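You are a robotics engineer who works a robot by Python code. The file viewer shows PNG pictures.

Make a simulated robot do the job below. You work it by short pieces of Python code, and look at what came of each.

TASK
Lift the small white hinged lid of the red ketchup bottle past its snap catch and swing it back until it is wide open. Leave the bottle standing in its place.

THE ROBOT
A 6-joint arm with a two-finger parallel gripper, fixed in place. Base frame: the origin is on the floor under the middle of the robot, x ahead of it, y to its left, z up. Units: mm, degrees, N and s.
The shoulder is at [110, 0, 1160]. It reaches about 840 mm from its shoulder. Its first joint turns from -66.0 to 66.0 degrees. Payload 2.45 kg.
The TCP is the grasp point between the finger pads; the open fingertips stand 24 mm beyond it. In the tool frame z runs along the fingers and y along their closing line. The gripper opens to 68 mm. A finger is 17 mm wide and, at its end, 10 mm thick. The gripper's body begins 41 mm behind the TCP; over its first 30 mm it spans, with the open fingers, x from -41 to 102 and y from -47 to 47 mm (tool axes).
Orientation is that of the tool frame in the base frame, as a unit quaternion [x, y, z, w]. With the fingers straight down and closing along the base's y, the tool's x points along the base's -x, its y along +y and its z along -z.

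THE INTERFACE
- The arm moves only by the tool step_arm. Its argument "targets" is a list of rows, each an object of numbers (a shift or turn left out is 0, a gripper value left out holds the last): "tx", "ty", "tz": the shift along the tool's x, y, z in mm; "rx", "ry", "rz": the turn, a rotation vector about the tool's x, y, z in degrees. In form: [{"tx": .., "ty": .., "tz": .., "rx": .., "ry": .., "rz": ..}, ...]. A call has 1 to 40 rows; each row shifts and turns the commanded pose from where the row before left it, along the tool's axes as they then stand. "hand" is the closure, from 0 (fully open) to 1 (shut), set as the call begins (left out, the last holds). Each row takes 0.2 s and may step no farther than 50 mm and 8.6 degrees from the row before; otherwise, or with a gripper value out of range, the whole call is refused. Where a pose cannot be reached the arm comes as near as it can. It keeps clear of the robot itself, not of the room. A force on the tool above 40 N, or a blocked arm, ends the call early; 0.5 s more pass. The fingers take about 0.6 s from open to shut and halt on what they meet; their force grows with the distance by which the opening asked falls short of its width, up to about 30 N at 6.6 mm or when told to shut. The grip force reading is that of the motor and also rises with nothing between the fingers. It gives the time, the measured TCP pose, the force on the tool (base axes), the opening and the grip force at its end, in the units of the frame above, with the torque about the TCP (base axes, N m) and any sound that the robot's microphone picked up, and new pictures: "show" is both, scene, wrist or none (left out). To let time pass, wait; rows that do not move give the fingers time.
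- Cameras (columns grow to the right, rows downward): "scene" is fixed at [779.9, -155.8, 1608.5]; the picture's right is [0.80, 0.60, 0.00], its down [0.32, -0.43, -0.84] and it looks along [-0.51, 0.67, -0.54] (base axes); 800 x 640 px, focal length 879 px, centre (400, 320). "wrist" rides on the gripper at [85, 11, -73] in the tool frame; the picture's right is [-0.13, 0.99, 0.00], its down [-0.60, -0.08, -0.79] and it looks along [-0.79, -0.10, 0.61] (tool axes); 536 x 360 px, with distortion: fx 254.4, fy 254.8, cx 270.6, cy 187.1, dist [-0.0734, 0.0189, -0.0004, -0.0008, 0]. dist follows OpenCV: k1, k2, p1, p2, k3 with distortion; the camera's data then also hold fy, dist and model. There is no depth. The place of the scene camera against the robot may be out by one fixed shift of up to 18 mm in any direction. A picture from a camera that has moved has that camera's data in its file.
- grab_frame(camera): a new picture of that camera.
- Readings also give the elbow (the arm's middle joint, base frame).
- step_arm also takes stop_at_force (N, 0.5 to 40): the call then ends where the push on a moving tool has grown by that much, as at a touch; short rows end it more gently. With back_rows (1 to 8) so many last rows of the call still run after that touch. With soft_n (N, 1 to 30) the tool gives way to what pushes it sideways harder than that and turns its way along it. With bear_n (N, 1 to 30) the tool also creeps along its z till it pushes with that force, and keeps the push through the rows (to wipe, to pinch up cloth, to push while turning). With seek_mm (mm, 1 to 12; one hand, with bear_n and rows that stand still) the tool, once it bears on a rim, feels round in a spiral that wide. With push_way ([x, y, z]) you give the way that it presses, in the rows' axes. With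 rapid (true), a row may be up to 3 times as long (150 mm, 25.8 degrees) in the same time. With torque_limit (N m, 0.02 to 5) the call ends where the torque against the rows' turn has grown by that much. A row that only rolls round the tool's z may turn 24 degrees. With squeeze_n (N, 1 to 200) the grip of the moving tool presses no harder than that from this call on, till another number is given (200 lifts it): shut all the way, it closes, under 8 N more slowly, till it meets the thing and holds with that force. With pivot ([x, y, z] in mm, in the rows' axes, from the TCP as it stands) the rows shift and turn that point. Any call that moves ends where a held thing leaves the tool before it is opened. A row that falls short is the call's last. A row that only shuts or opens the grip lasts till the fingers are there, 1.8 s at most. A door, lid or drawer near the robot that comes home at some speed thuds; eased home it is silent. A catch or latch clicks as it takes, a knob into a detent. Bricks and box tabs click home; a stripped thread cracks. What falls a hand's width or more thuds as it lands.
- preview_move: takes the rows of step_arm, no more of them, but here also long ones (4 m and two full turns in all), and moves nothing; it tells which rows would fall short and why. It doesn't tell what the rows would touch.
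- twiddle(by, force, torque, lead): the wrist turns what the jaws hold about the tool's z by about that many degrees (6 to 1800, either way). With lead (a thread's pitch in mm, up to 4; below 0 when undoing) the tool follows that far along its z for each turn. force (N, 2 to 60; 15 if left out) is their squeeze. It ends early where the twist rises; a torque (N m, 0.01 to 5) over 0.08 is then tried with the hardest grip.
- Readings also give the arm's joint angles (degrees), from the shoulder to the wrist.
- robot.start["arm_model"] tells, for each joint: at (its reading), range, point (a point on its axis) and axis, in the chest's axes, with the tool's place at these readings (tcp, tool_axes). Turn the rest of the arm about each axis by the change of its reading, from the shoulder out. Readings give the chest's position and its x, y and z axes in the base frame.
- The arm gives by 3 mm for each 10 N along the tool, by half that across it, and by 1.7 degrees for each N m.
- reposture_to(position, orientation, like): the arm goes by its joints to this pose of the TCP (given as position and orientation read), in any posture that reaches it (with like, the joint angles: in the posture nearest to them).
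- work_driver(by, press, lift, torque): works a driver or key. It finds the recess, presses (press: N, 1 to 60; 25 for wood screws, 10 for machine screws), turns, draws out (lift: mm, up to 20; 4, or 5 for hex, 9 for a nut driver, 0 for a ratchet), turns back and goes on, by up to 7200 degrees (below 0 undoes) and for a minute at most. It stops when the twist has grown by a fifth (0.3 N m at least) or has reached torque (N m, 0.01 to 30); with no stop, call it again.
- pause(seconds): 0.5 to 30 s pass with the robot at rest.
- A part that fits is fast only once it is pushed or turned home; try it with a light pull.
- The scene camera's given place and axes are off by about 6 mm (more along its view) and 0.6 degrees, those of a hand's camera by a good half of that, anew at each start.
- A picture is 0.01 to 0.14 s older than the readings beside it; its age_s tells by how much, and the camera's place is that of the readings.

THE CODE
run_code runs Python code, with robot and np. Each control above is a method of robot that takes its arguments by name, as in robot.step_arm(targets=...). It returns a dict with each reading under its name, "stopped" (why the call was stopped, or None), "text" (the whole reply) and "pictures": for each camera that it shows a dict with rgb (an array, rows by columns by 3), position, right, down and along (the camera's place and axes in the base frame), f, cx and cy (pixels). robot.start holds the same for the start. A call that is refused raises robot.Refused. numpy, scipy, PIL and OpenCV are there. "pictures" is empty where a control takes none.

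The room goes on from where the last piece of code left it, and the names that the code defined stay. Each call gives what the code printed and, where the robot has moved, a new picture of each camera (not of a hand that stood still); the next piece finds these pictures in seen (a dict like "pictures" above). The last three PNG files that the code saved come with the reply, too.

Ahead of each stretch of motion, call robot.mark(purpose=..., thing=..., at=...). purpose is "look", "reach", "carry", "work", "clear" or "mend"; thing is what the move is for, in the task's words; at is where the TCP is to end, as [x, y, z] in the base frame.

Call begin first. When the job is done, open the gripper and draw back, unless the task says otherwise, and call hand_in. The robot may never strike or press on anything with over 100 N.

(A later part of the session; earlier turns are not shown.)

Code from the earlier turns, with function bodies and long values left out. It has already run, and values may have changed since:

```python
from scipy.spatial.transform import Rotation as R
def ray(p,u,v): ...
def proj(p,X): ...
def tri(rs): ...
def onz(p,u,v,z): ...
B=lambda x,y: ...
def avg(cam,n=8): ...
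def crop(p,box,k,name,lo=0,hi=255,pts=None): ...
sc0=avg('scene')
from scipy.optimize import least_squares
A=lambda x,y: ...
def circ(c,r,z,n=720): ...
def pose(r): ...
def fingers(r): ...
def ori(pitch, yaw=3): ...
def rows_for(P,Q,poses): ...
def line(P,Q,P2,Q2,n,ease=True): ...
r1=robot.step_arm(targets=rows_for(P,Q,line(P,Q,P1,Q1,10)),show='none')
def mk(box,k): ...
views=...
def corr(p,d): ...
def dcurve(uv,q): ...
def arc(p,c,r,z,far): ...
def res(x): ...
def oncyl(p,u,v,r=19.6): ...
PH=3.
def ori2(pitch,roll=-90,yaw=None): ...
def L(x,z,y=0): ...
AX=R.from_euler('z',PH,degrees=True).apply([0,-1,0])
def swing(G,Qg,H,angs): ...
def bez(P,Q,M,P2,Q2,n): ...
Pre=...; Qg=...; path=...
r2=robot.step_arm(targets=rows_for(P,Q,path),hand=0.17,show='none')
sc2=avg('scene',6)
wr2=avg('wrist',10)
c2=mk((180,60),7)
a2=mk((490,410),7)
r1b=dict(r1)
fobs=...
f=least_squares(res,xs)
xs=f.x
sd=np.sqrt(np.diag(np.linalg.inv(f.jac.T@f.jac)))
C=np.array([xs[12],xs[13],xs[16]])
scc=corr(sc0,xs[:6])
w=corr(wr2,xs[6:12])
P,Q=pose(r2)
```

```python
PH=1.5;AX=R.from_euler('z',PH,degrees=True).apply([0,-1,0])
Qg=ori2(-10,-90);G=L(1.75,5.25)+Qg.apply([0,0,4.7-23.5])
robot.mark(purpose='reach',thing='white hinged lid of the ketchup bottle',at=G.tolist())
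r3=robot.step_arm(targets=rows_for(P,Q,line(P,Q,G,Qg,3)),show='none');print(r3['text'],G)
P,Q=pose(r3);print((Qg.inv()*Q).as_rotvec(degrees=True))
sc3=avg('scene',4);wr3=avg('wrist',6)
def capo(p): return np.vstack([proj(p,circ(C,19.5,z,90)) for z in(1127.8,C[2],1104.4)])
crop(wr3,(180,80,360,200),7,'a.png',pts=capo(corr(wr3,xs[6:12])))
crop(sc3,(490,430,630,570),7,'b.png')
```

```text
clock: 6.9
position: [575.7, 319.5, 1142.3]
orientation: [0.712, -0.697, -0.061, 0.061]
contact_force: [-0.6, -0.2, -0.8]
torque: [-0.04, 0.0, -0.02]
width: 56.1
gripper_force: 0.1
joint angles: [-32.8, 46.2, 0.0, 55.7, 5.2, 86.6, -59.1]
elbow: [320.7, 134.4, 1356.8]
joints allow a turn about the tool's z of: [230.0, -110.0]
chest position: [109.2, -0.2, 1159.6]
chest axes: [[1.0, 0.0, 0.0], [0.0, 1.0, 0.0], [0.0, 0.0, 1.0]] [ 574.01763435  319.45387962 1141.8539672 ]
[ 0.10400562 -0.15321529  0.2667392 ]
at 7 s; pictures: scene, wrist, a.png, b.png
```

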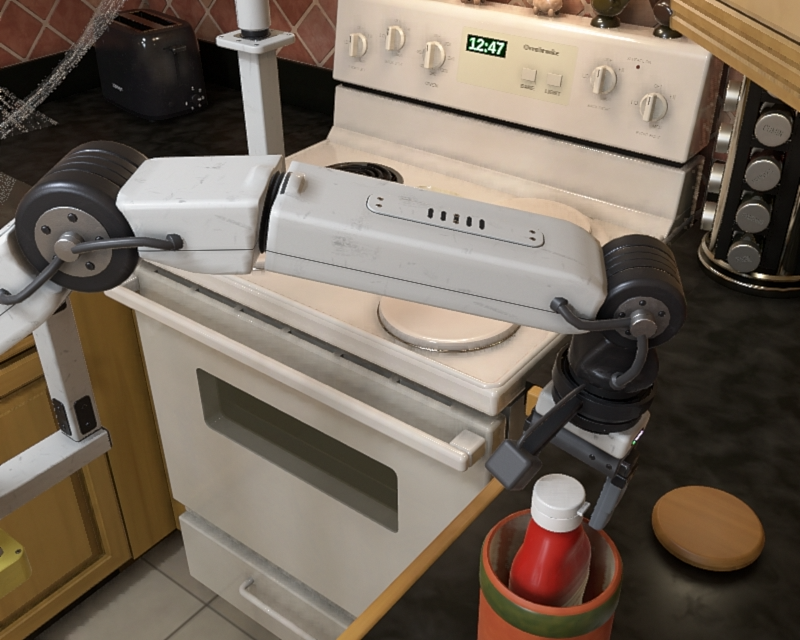

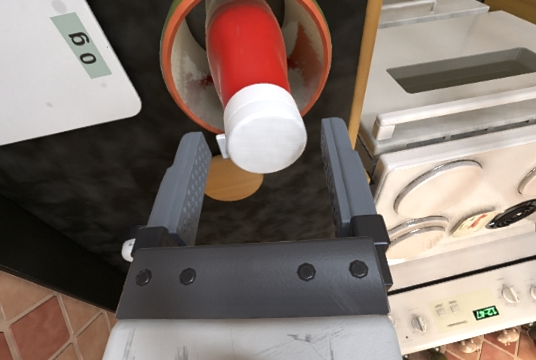

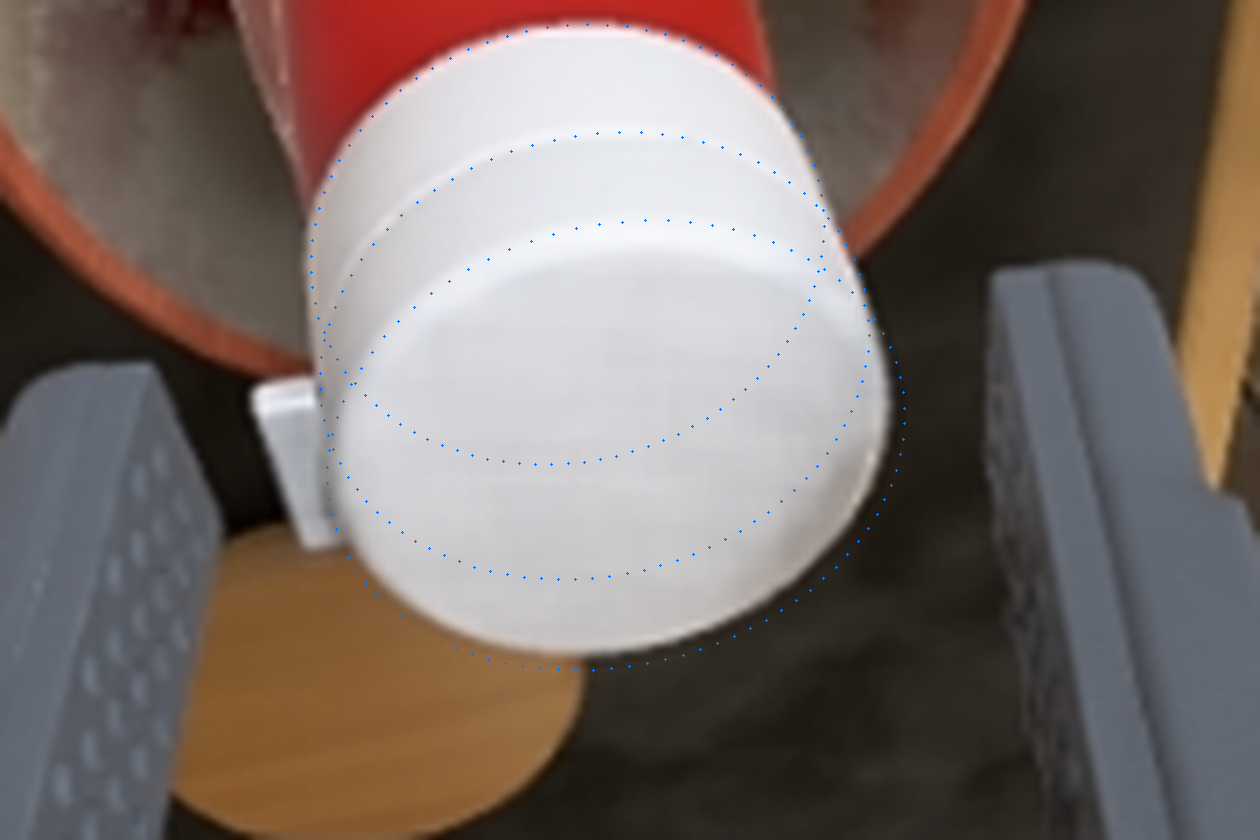

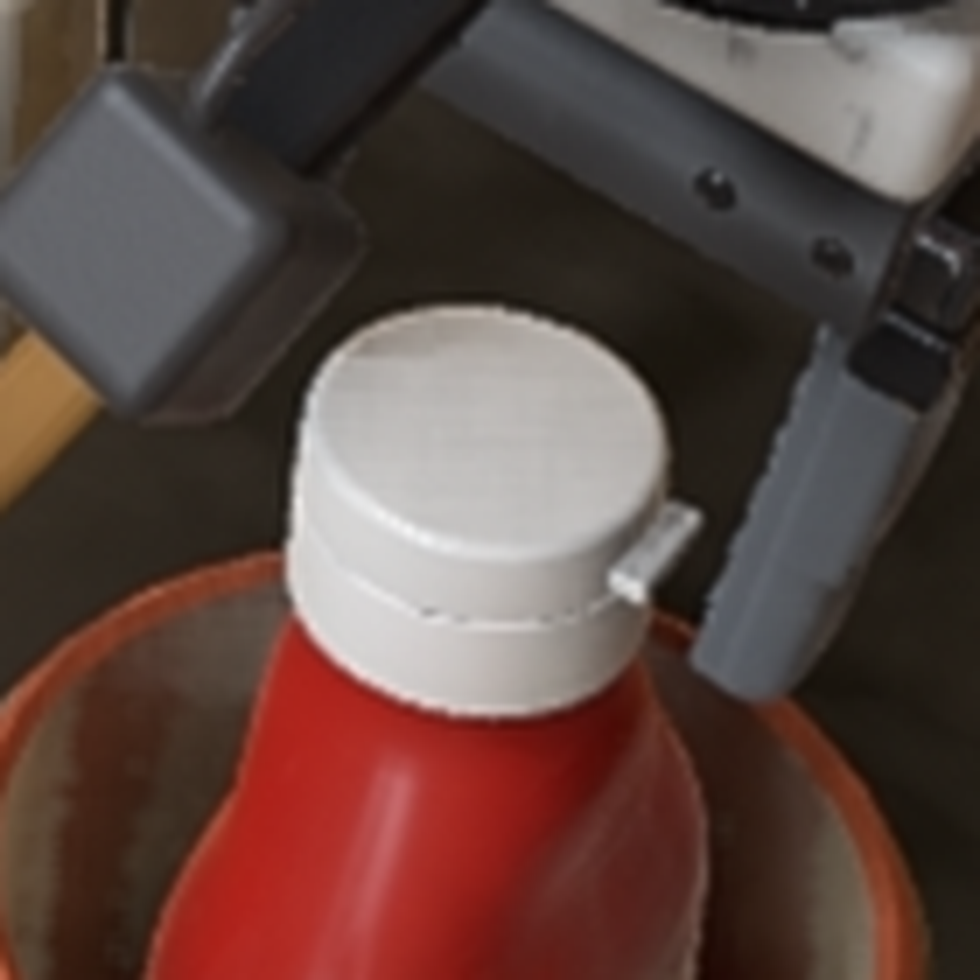

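```python
G2=G+[0,0,-0.2]
robot.mark(purpose='reach',thing='white hinged lid of the ketchup bottle',at=G2.tolist())
r4=robot.step_arm(targets=rows_for(P,Q,[(G2,Q)])+[{}]*5,hand=1,squeeze_n=26,show='none');print(r4['text'],G2)
P,Q=pose(r4)
sc4=avg('scene',4);wr4=avg('wrist',6)
crop(wr4,(180,80,360,200),7,'a.png',pts=capo(corr(wr4,xs[6:12])))
crop(sc4,(490,430,630,570),7,'b.png')
```

```text
clock: 8.2
position: [574.3, 319.3, 1142.1]
orientation: [0.712, -0.697, -0.06, 0.06]
contact_force: [-0.2, -0.1, 0.5]
mean force: [0.4, -0.07, -0.13]
torque: [-0.01, 0.01, -0.03]
width: 42.9
gripper_force: 24.0
joint angles: [-32.9, 45.7, 0.0, 56.3, 5.2, 86.2, -59.0]
elbow: [315.2, 133.6, 1360.5]
joints allow a turn about the tool's z of: [230.0, -110.0]
chest position: [109.2, -0.2, 1159.6]
chest axes: [[1.0, 0.0, 0.0], [0.0, 1.0, 0.0], [0.0, 0.0, 1.0]] [ 574.01763435  319.45387962 1141.6539672 ]
at 8 s; pictures: scene, wrist, a.png, b.png
```

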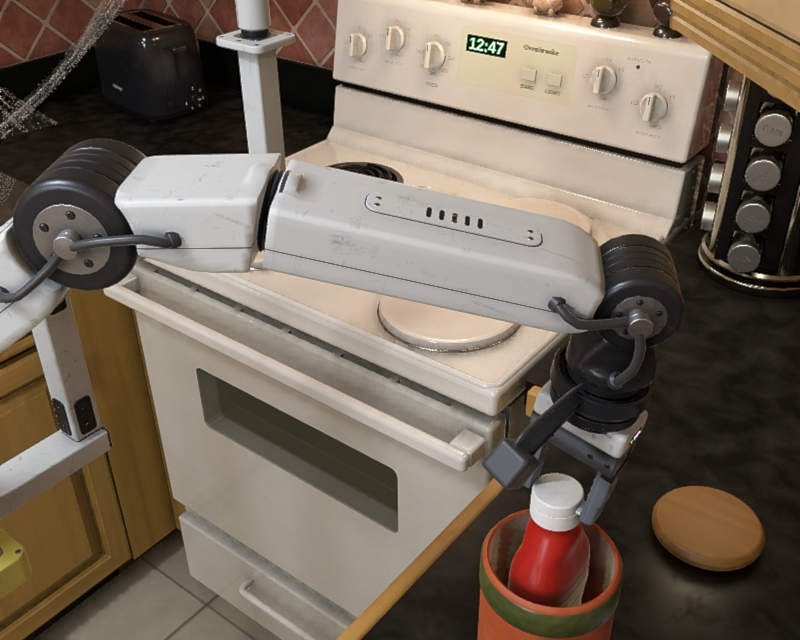

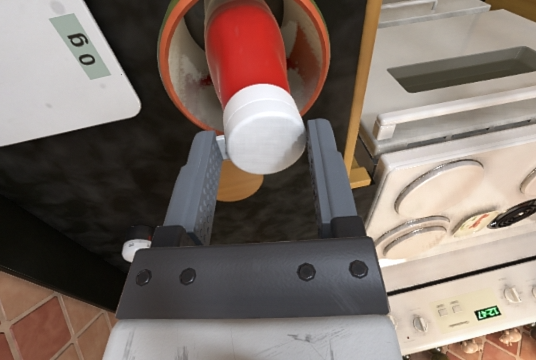

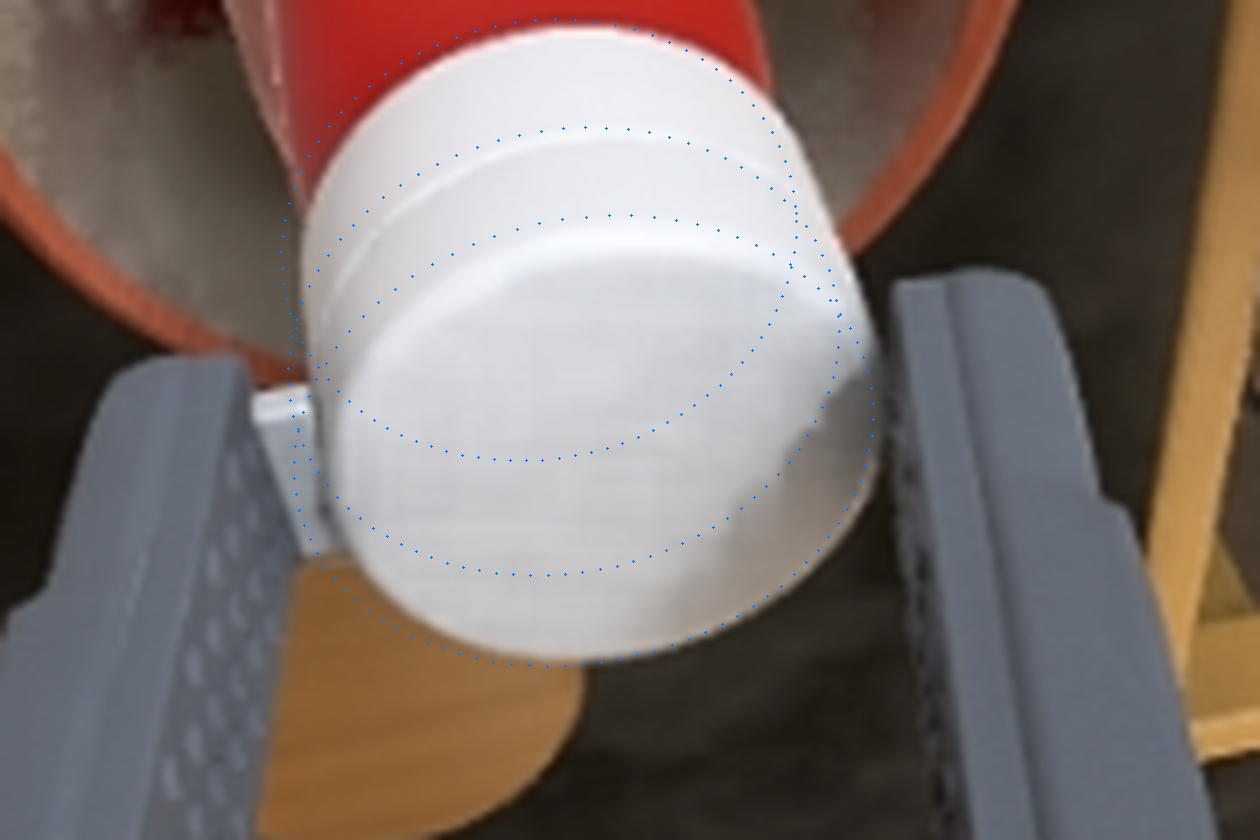

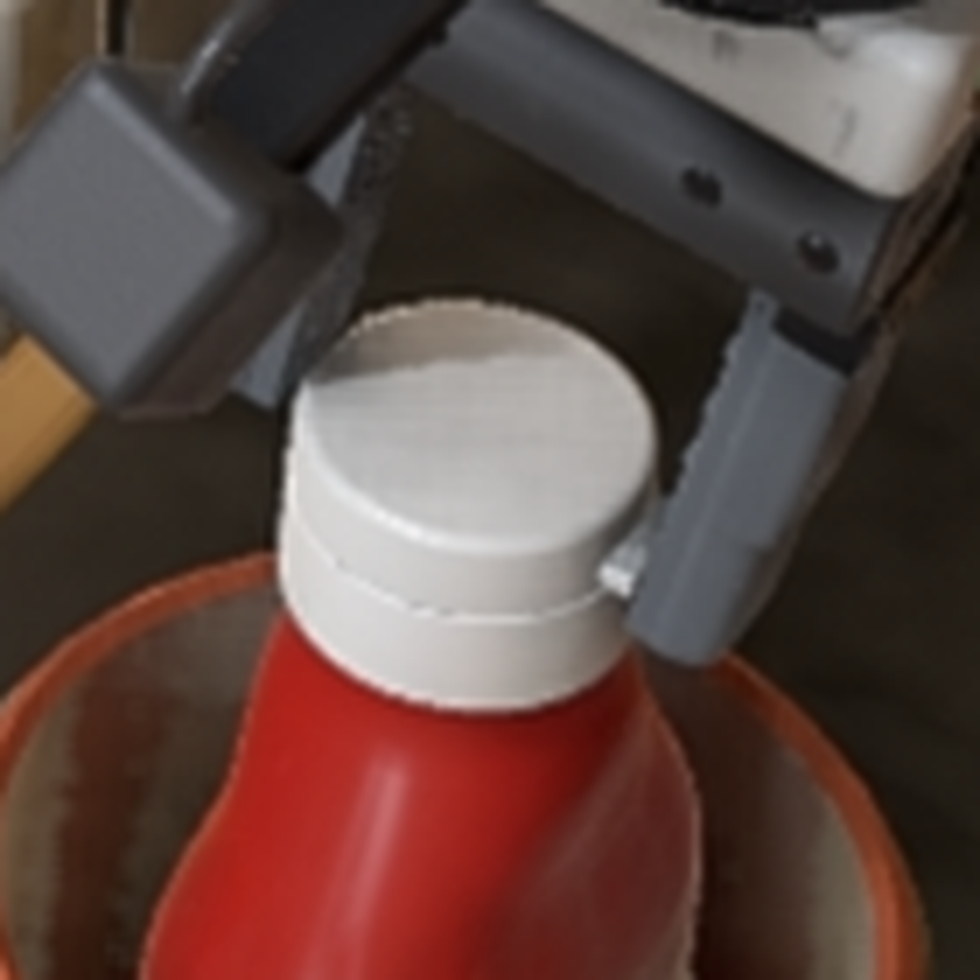

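```python
Pg,Qh=pose(r4)
H0=L(-20.7,0)
def sw(a,off=(0,0)):
    Ra=R.from_rotvec(AX*np.radians(a));return H0+Ra.apply(Pg-H0)+(L(*off)-C),Ra*Qh
ps=[sw(a,o) for a,o in[(1,(.3,-.9)),(3,(.6,-1.2)),(5,(.8,-1.2)),(8,(.8,-1.2)),(11,(.8,-1.1)),(14,(.8,-.9)),(18,(.8,-.7))]]
robot.mark(purpose='work',thing='white hinged lid of the ketchup bottle',at=ps[-1][0].tolist())
r5=robot.step_arm(targets=rows_for(Pg,Qh,ps),show='none');print(r5['text'],ps[-1][0]);cmd=ps[-1]
sc5=avg('scene',4);wr5=avg('wrist',6)
crop(wr5,(180,70,360,190),7,'a.png',pts=capo(corr(wr5,xs[6:12])))
crop(sc5,(480,430,620,570),7,'b.png')
```

```text
clock: 10.1
position: [566.8, 318.9, 1147.6]
orientation: [0.716, -0.695, 0.049, -0.05]
contact_force: [-0.3, -0.4, -1.9]
torque: [-0.04, -0.04, -0.01]
width: 42.9
gripper_force: 23.9
joint angles: [-36.4, 34.2, 0.0, 74.6, -5.1, 64.5, -53.2]
elbow: [273.8, 119.8, 1406.5]
joints allow a turn about the tool's z of: [220.0, -120.0]
chest position: [109.2, -0.2, 1159.6]
chest axes: [[1.0, 0.0, 0.0], [0.0, 1.0, 0.0], [0.0, 0.0, 1.0]] [ 566.41089747  319.09341658 1148.2570716 ]
at 10 s; pictures: scene, wrist, a.png, b.png
```

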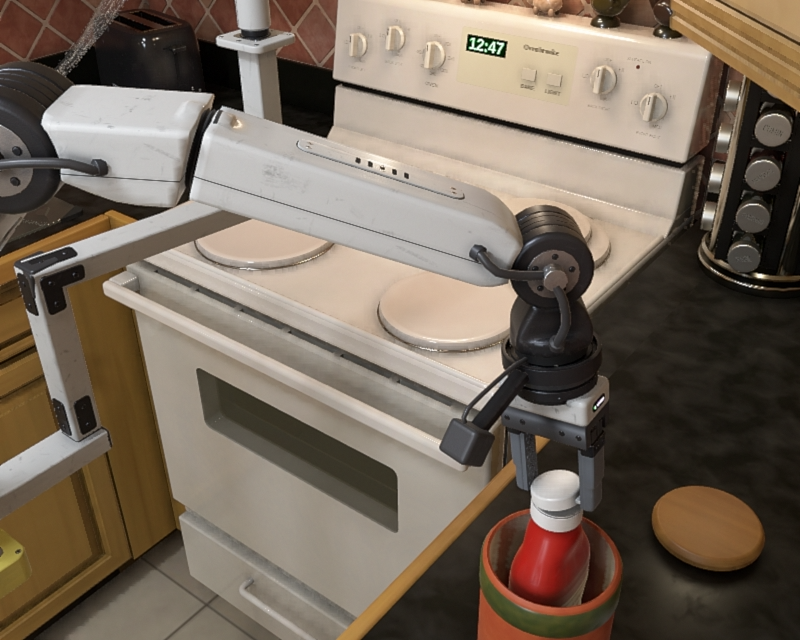

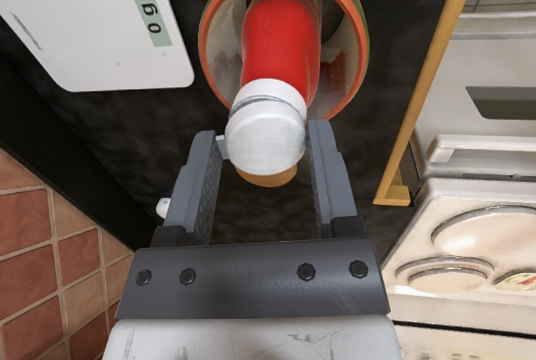

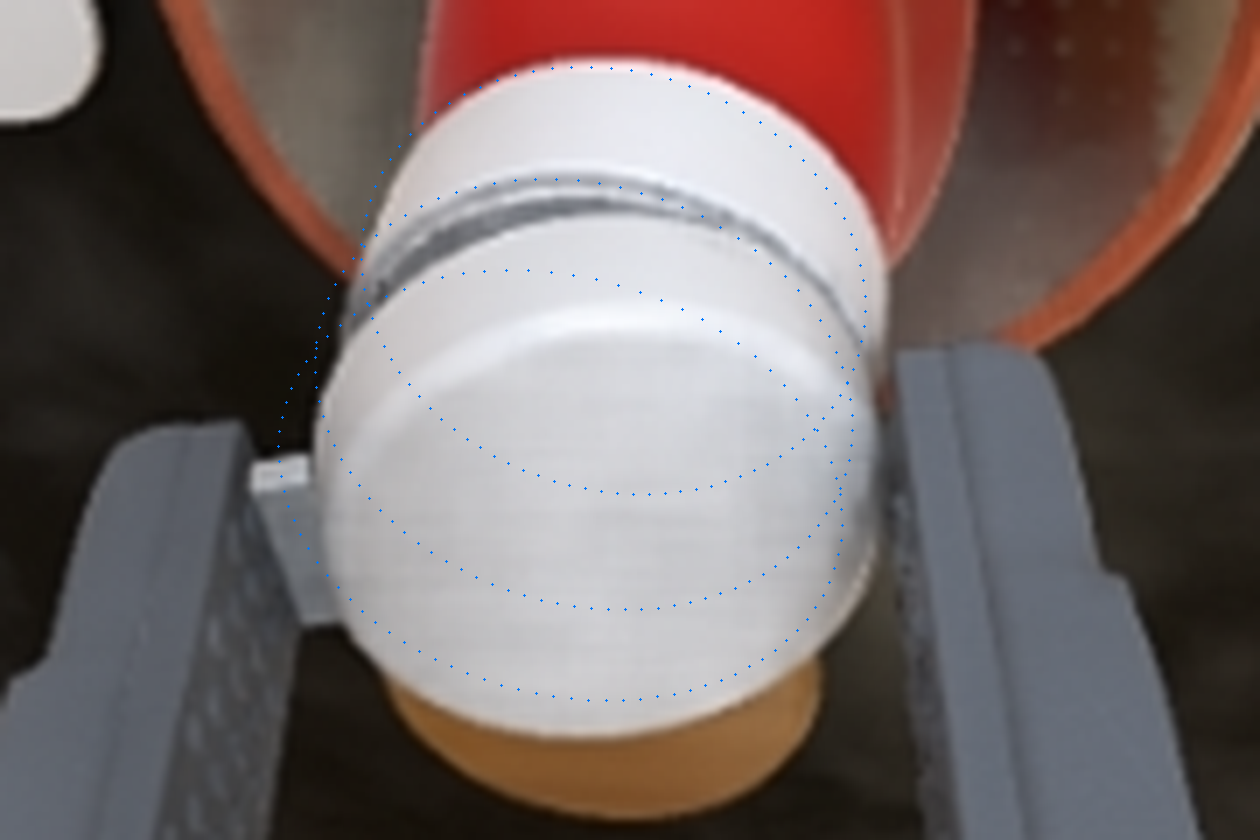

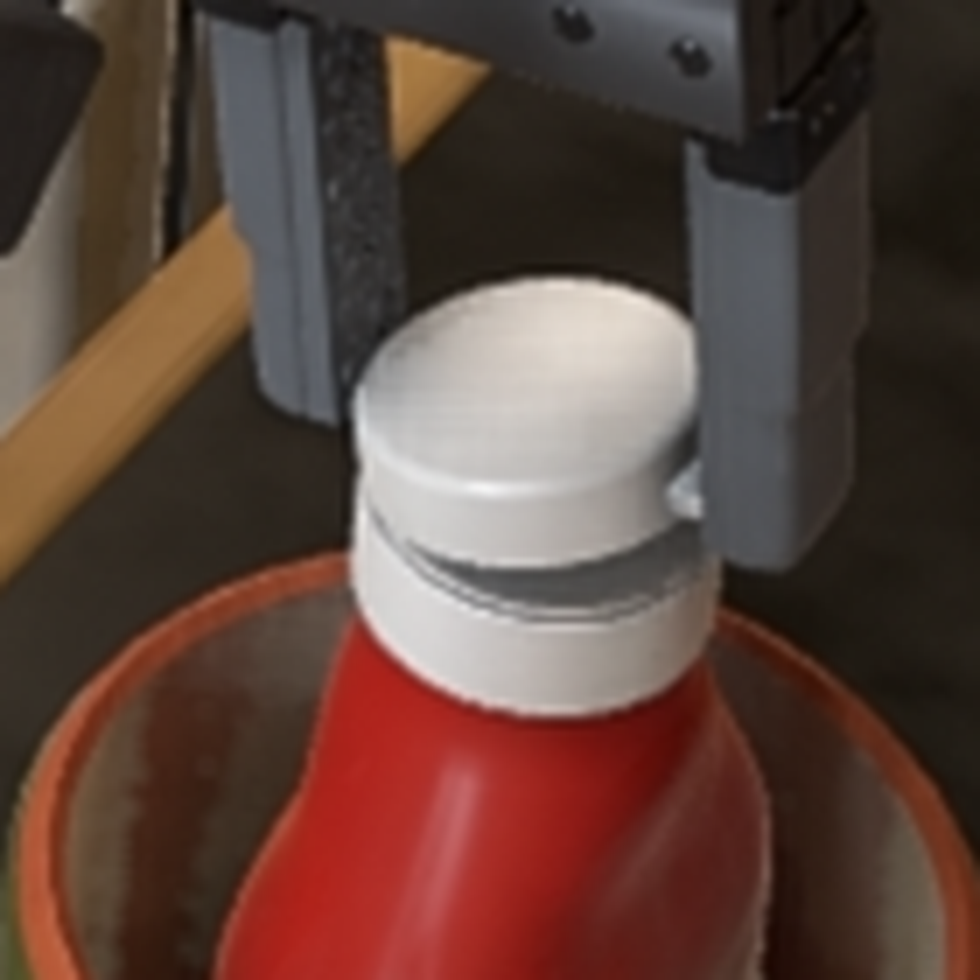

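```python
ps=[sw(a,(0.8+0.6*i/6,-0.7-0.5*i/6)) for i,a in enumerate(np.linspace(18,65,7))][1:]
robot.mark(purpose='work',thing='white hinged lid of the ketchup bottle',at=ps[-1][0].tolist())
r6=robot.step_arm(targets=rows_for(*cmd,ps),show='none');print(r6['text'],ps[-1][0]);cmd=ps[-1]
sc6=avg('scene',4);wr6=avg('wrist',6)
def capo(p): return np.vstack([proj(p,circ(C,19.5,z,90)) for z in(C[2],1104.4)])
crop(wr6,(190,60,370,180),7,'a.png',pts=capo(corr(wr6,xs[6:12])))
crop(sc6,(480,420,620,560),7,'b.png',pts=capo(scc))
```

```text
clock: 11.8
position: [537.7, 319.2, 1150.5]
orientation: [0.635, -0.617, 0.322, -0.334]
contact_force: [0.1, -0.5, 2.9]
torque: [-0.15, -0.01, 0.02]
width: 42.9
gripper_force: 23.8
joint angles: [-48.0, 20.8, 0.0, 108.4, -82.3, 36.8, 21.3]
elbow: [204.7, 104.8, 1448.0]
joints allow a turn about the tool's z of: [150.0, -190.0]
chest position: [109.2, -0.2, 1159.6]
chest axes: [[1.0, 0.0, 0.0], [0.0, 1.0, 0.0], [0.0, 0.0, 1.0]] [ 538.94350727  318.37415765 1150.59432389]
at 12 s; pictures: scene, wrist, a.png, b.png
```

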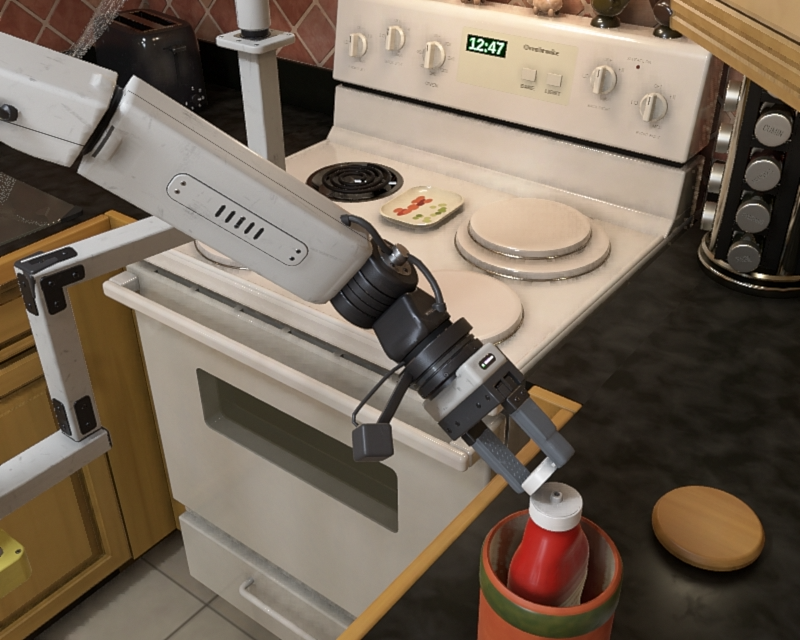

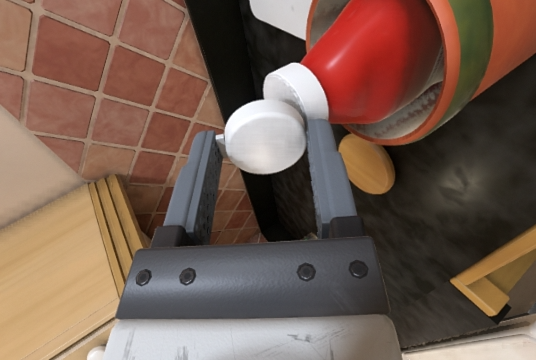

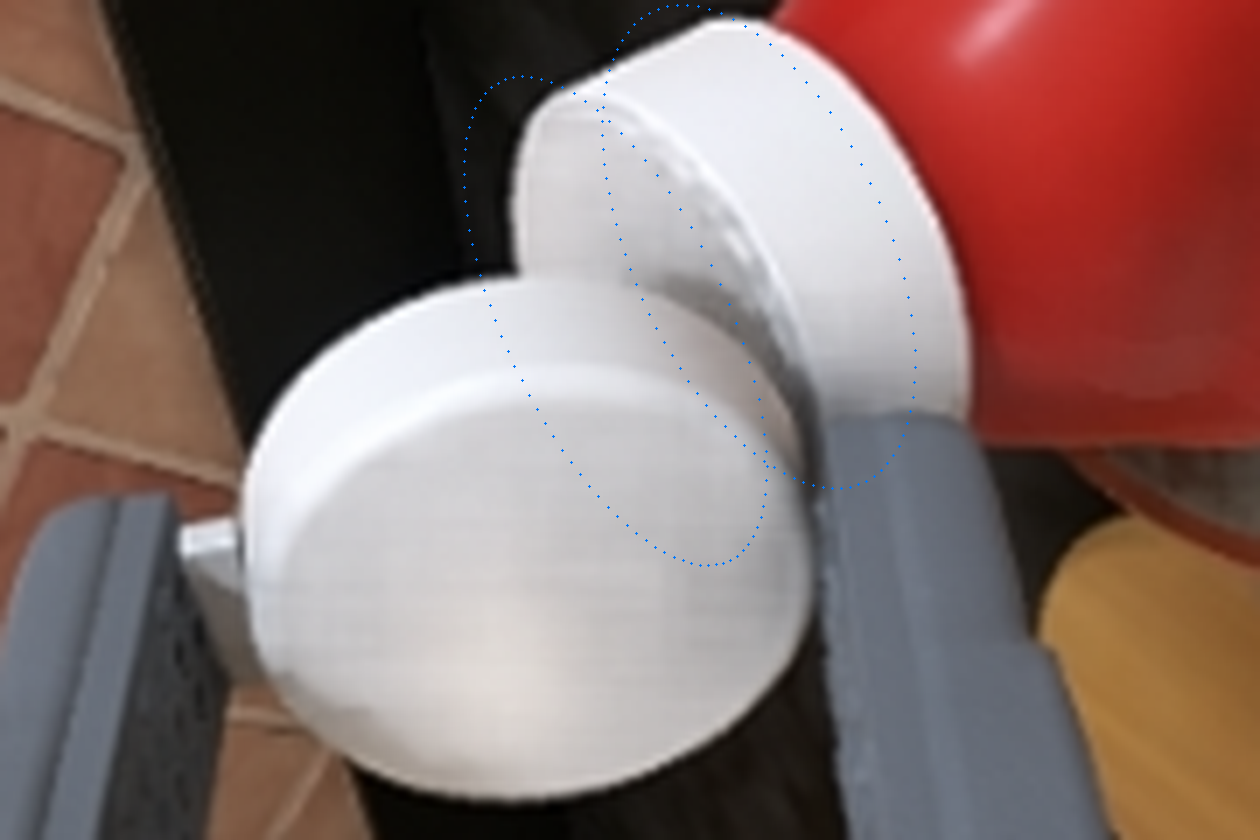

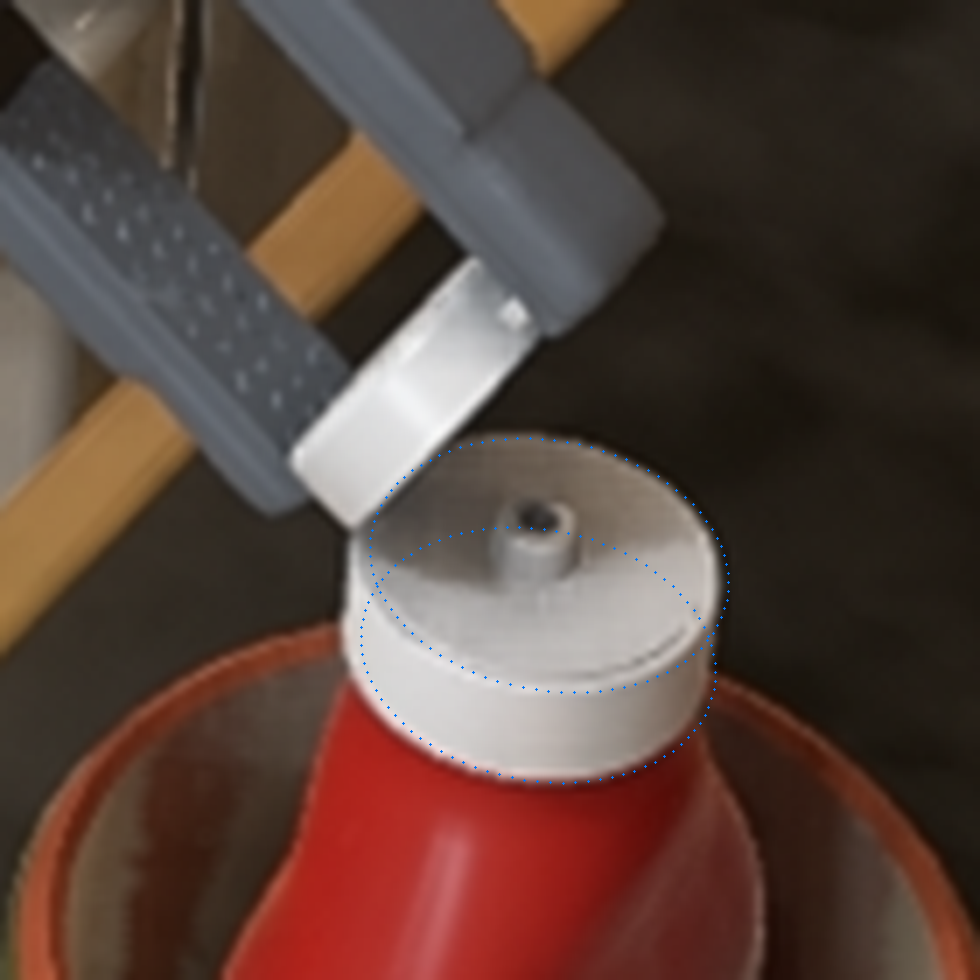

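```python
ps=[sw(a,(1.4+2.0*min(1,i/4),-1.2+0.6*min(1,i/3))) for i,a in enumerate(np.linspace(65,112,7))][1:]
robot.mark(purpose='work',thing='white hinged lid of the ketchup bottle',at=ps[-1][0].tolist())
r7=robot.step_arm(targets=rows_for(*cmd,ps),show='none');print(r7['text'],ps[-1][0]);cmd=ps[-1]
sc7=avg('scene',4);wr7=avg('wrist',6)
crop(wr7,(200,60,380,180),7,'a.png',pts=capo(corr(wr7,xs[6:12])))
crop(sc7,(470,420,610,560),7,'b.png',pts=capo(scc))
```

```text
clock: 13.4
position: [518.7, 320.2, 1131.9]
orientation: [-0.454, 0.433, -0.54, 0.561]
contact_force: [-0.6, 0.1, 5.3]
torque: [-0.21, -0.18, -0.04]
width: 42.9
gripper_force: 23.6
joint angles: [-52.9, 38.0, 0.0, 116.4, -130.8, 85.6, 70.1]
elbow: [242.9, 173.8, 1392.6]
joints allow a turn about the tool's z of: [100.0, -240.0]
chest position: [109.1, -0.2, 1159.6]
chest axes: [[1.0, 0.0, 0.0001], [0.0, 1.0, 0.0], [-0.0001, 0.0, 1.0]] [ 519.72672415  317.87094848 1132.59524944]
at 13 s; pictures: scene, wrist, a.png, b.png
```

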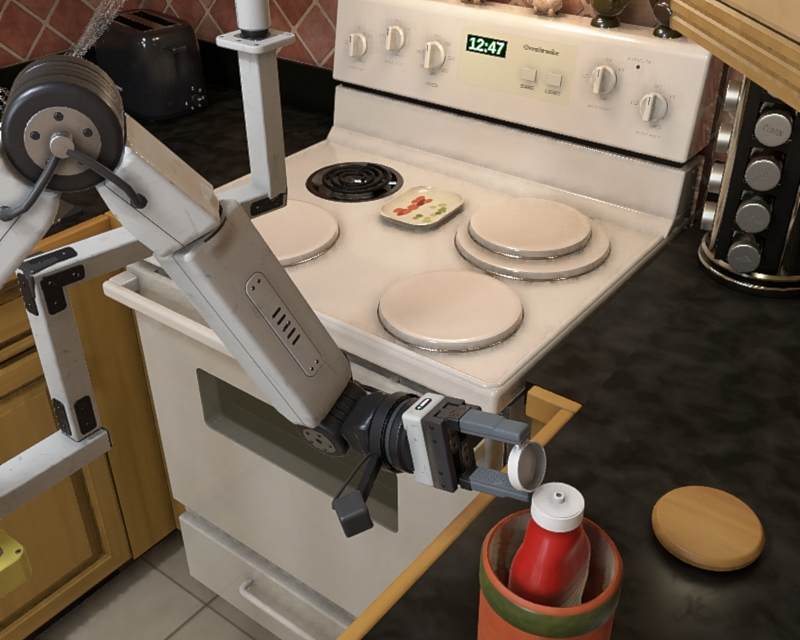

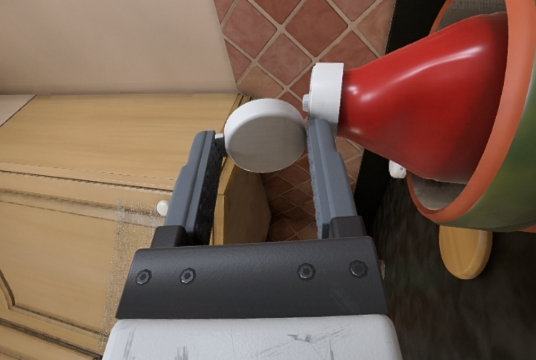

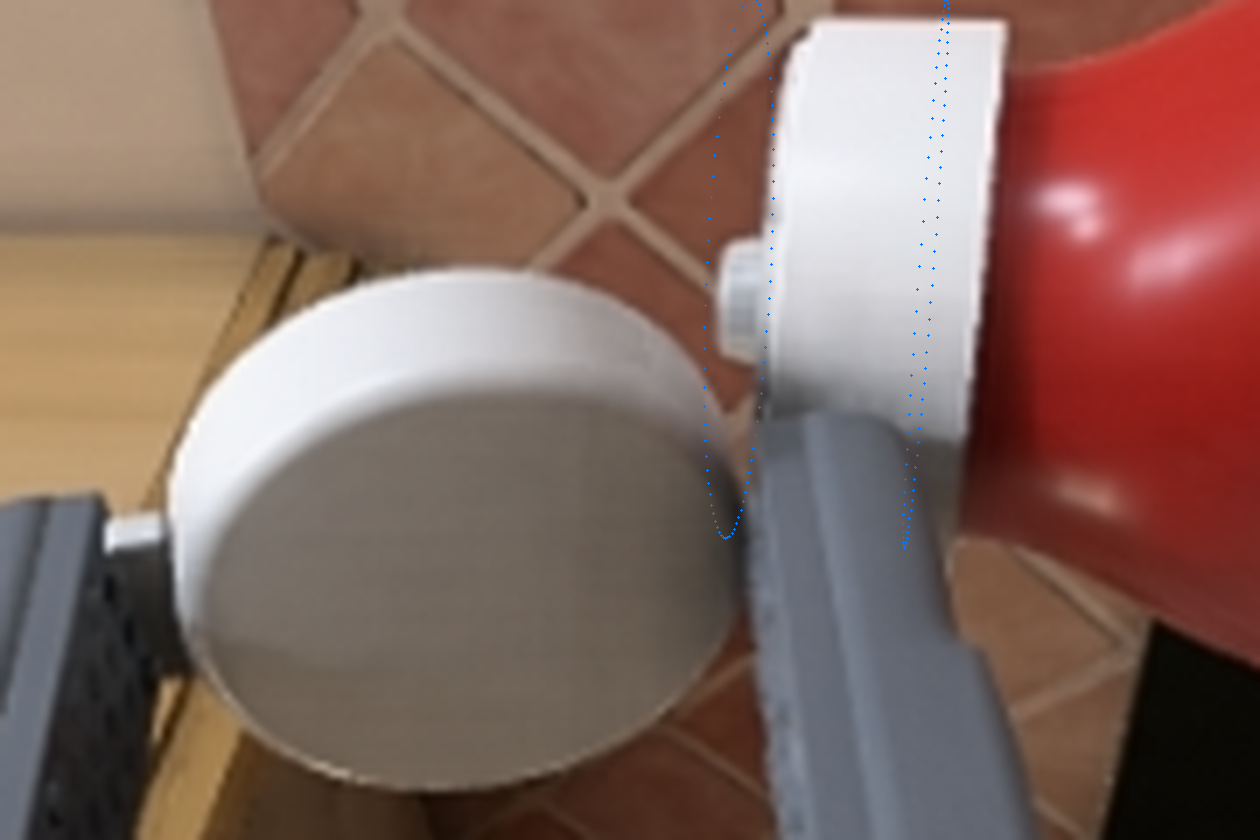

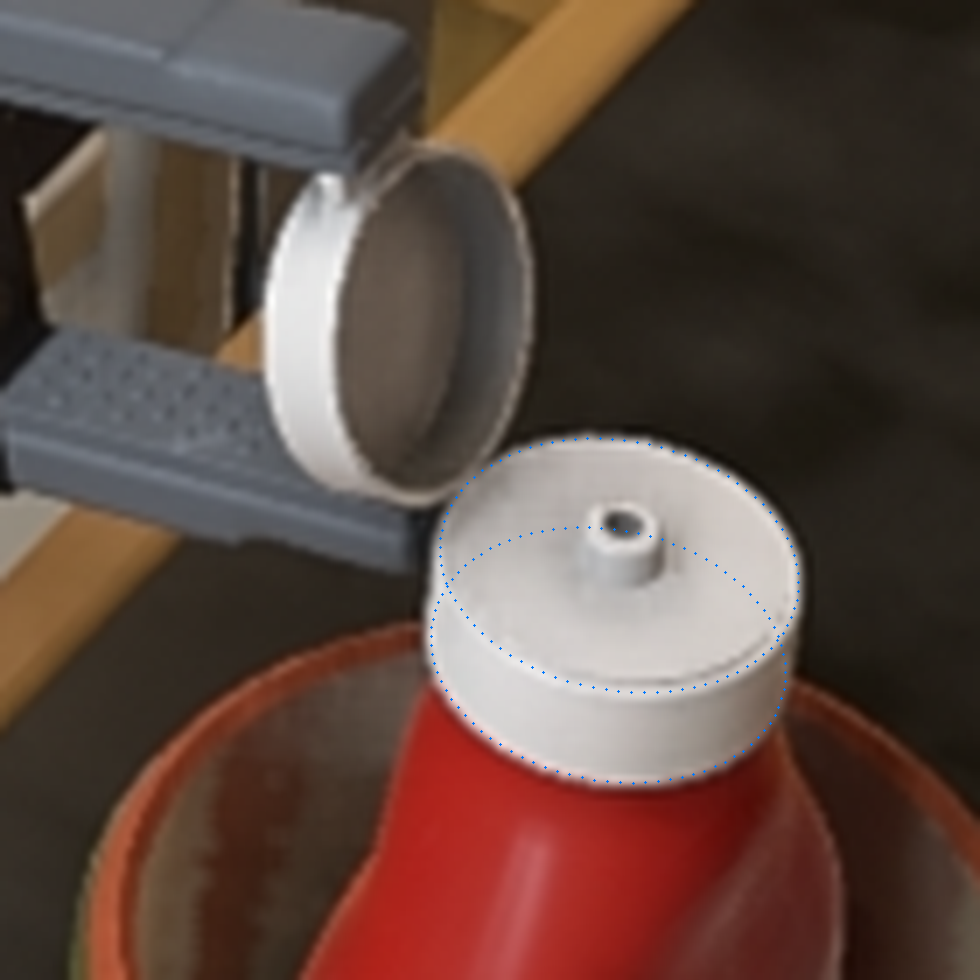

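```python
P7,Q7=cmd
Hn=P7+(Q7*Qh.inv()).apply(L(-20.2,1.0)-Pg)
Tb=P7+(Q7*Qh.inv()).apply(L(21.9,1.0)-Pg)
print(Hn,Tb)
def follow(th,p,gap,over,w=51):
    tab=Hn+R.from_rotvec(AX*np.radians(th-112)).apply(Tb-Hn)
    q=R.from_rotvec(AX*np.radians(p-102))*Q7
    return tab-q.apply([0,-w/2+gap,23.5-over]),q
print(follow(112,102,4.05,3.8)[0],P7)
ps=[cmd,follow(112,100,3.8,4),follow(112,95,3.2,5),follow(112,88,2.5,6),follow(112,82,1.5,7)]
robot.mark(purpose='work',thing='white hinged lid of the ketchup bottle',at=ps[-1][0].tolist())
r8=robot.step_arm(targets=rows_for(*cmd,ps),hand=0.247,show='none');print(r8['text'],ps[-1][0]);cmd=ps[-1]
sc8=avg('scene',4);wr8=avg('wrist',6)
crop(wr8,(190,50,370,190),7,'a.png')
crop(sc8,(470,420,610,560),7,'b.png',pts=capo(scc))
```

```text
[ 550.59659001  318.84057799 1117.57856678] [ 534.83105674  318.42774298 1156.61300706]
[ 520.14127896  318.091419   1131.46763343] [ 519.72672415  317.87094848 1132.59524944]
clock: 15.6
position: [514.5, 318.3, 1133.2]
orientation: [0.54, -0.526, 0.456, -0.473]
contact_force: [0.0, -0.6, 1.0]
torque: [-0.05, 0.02, -0.02]
width: 50.8
gripper_force: 0.3
joint angles: [-53.7, 27.7, 0.0, 118.5, -119.0, 63.0, 60.8]
elbow: [209.3, 137.5, 1427.7]
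joints allow a turn about the tool's z of: [110.0, -230.0]
chest position: [109.2, -0.2, 1159.6]
chest axes: [[1.0, 0.0, 0.0], [0.0, 1.0, 0.0], [0.0, 0.0, 1.0]] [ 515.25600555  317.98380276 1135.05215624]
at 16 s; pictures: scene, wrist, a.png, b.png
```

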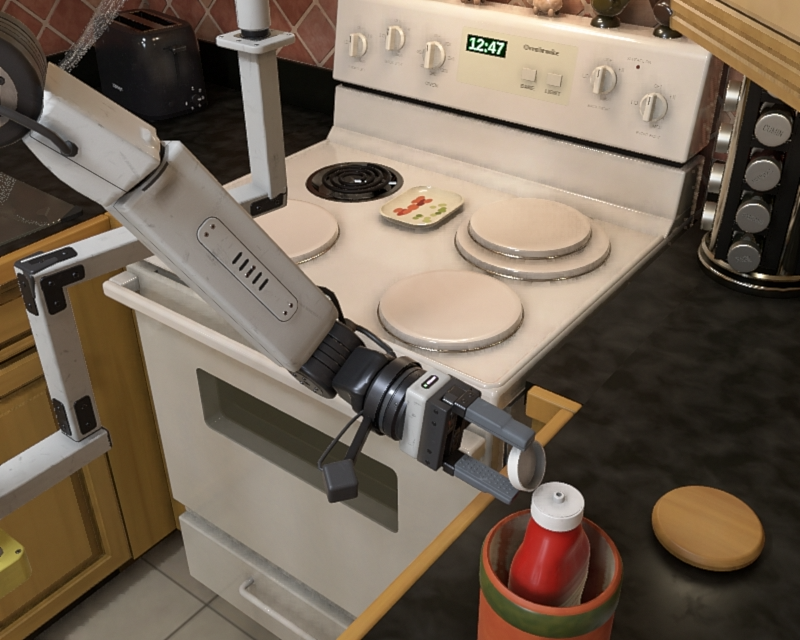

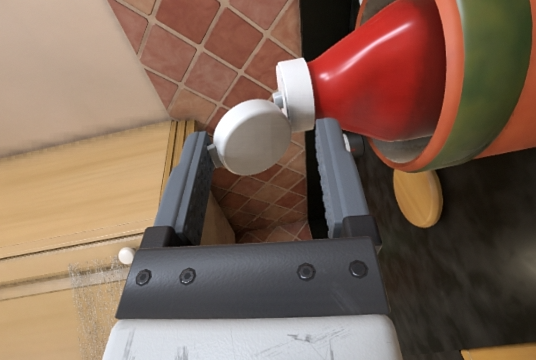

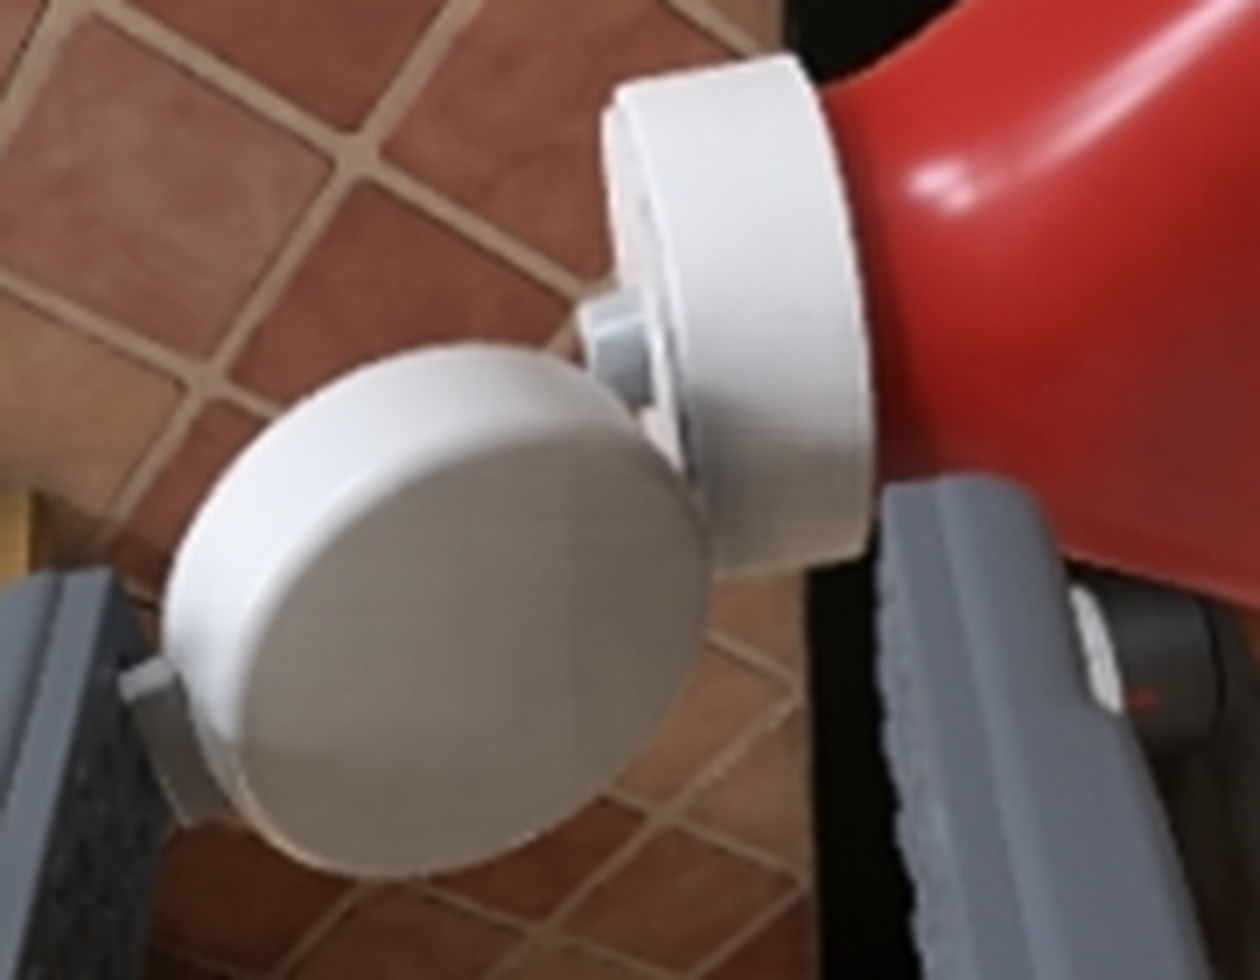

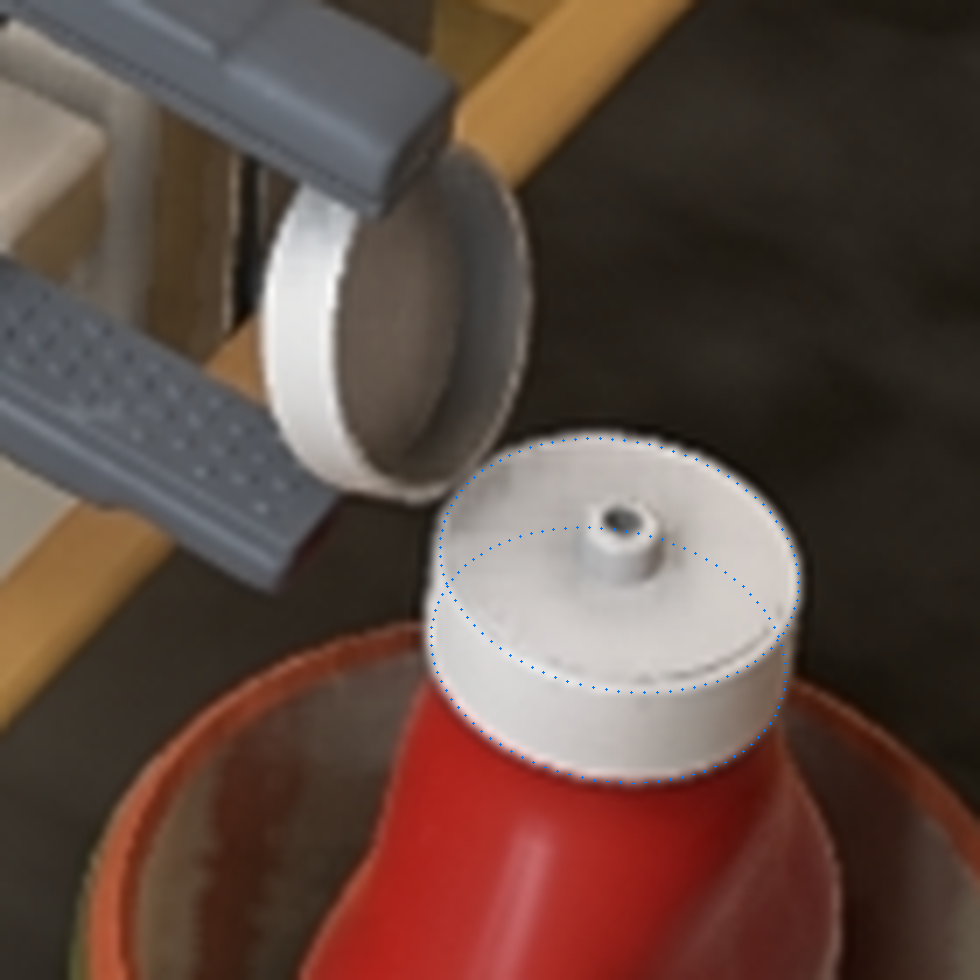

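```python
ps=[follow(th,82,1.5,7) for th in np.linspace(112,140,7)[1:]]
robot.mark(purpose='work',thing='white hinged lid of the ketchup bottle',at=ps[-1][0].tolist())
r9=robot.step_arm(targets=rows_for(*cmd,ps),stop_at_force=3,show='none');print(r9['text'],ps[-1][0]);cmd=ps[-1]
sc9=avg('scene',4);wr9=avg('wrist',6)
crop(wr9,(160,30,360,190),6,'a.png')
crop(sc9,(460,420,600,560),7,'b.png',pts=capo(scc))
```

```text
clock: 17.2
position: [499.0, 317.9, 1122.4]
orientation: [0.54, -0.526, 0.456, -0.473]
contact_force: [-0.9, 0.2, 0.9]
torque: [0.0, 0.01, 0.02]
width: 50.8
gripper_force: 0.1
joint angles: [-55.6, 28.5, 0.0, 120.5, -118.3, 65.4, 63.1]
elbow: [209.6, 145.1, 1424.5]
joints allow a turn about the tool's z of: [110.0, -230.0]
chest position: [109.2, -0.2, 1159.6]
chest axes: [[1.0, 0.0, 0.0], [0.0, 1.0, 0.0], [0.0, 0.0, 1.0]] [ 498.7821192   317.55241887 1123.07907433]
at 17 s; pictures: scene, wrist, a.png, b.png
```

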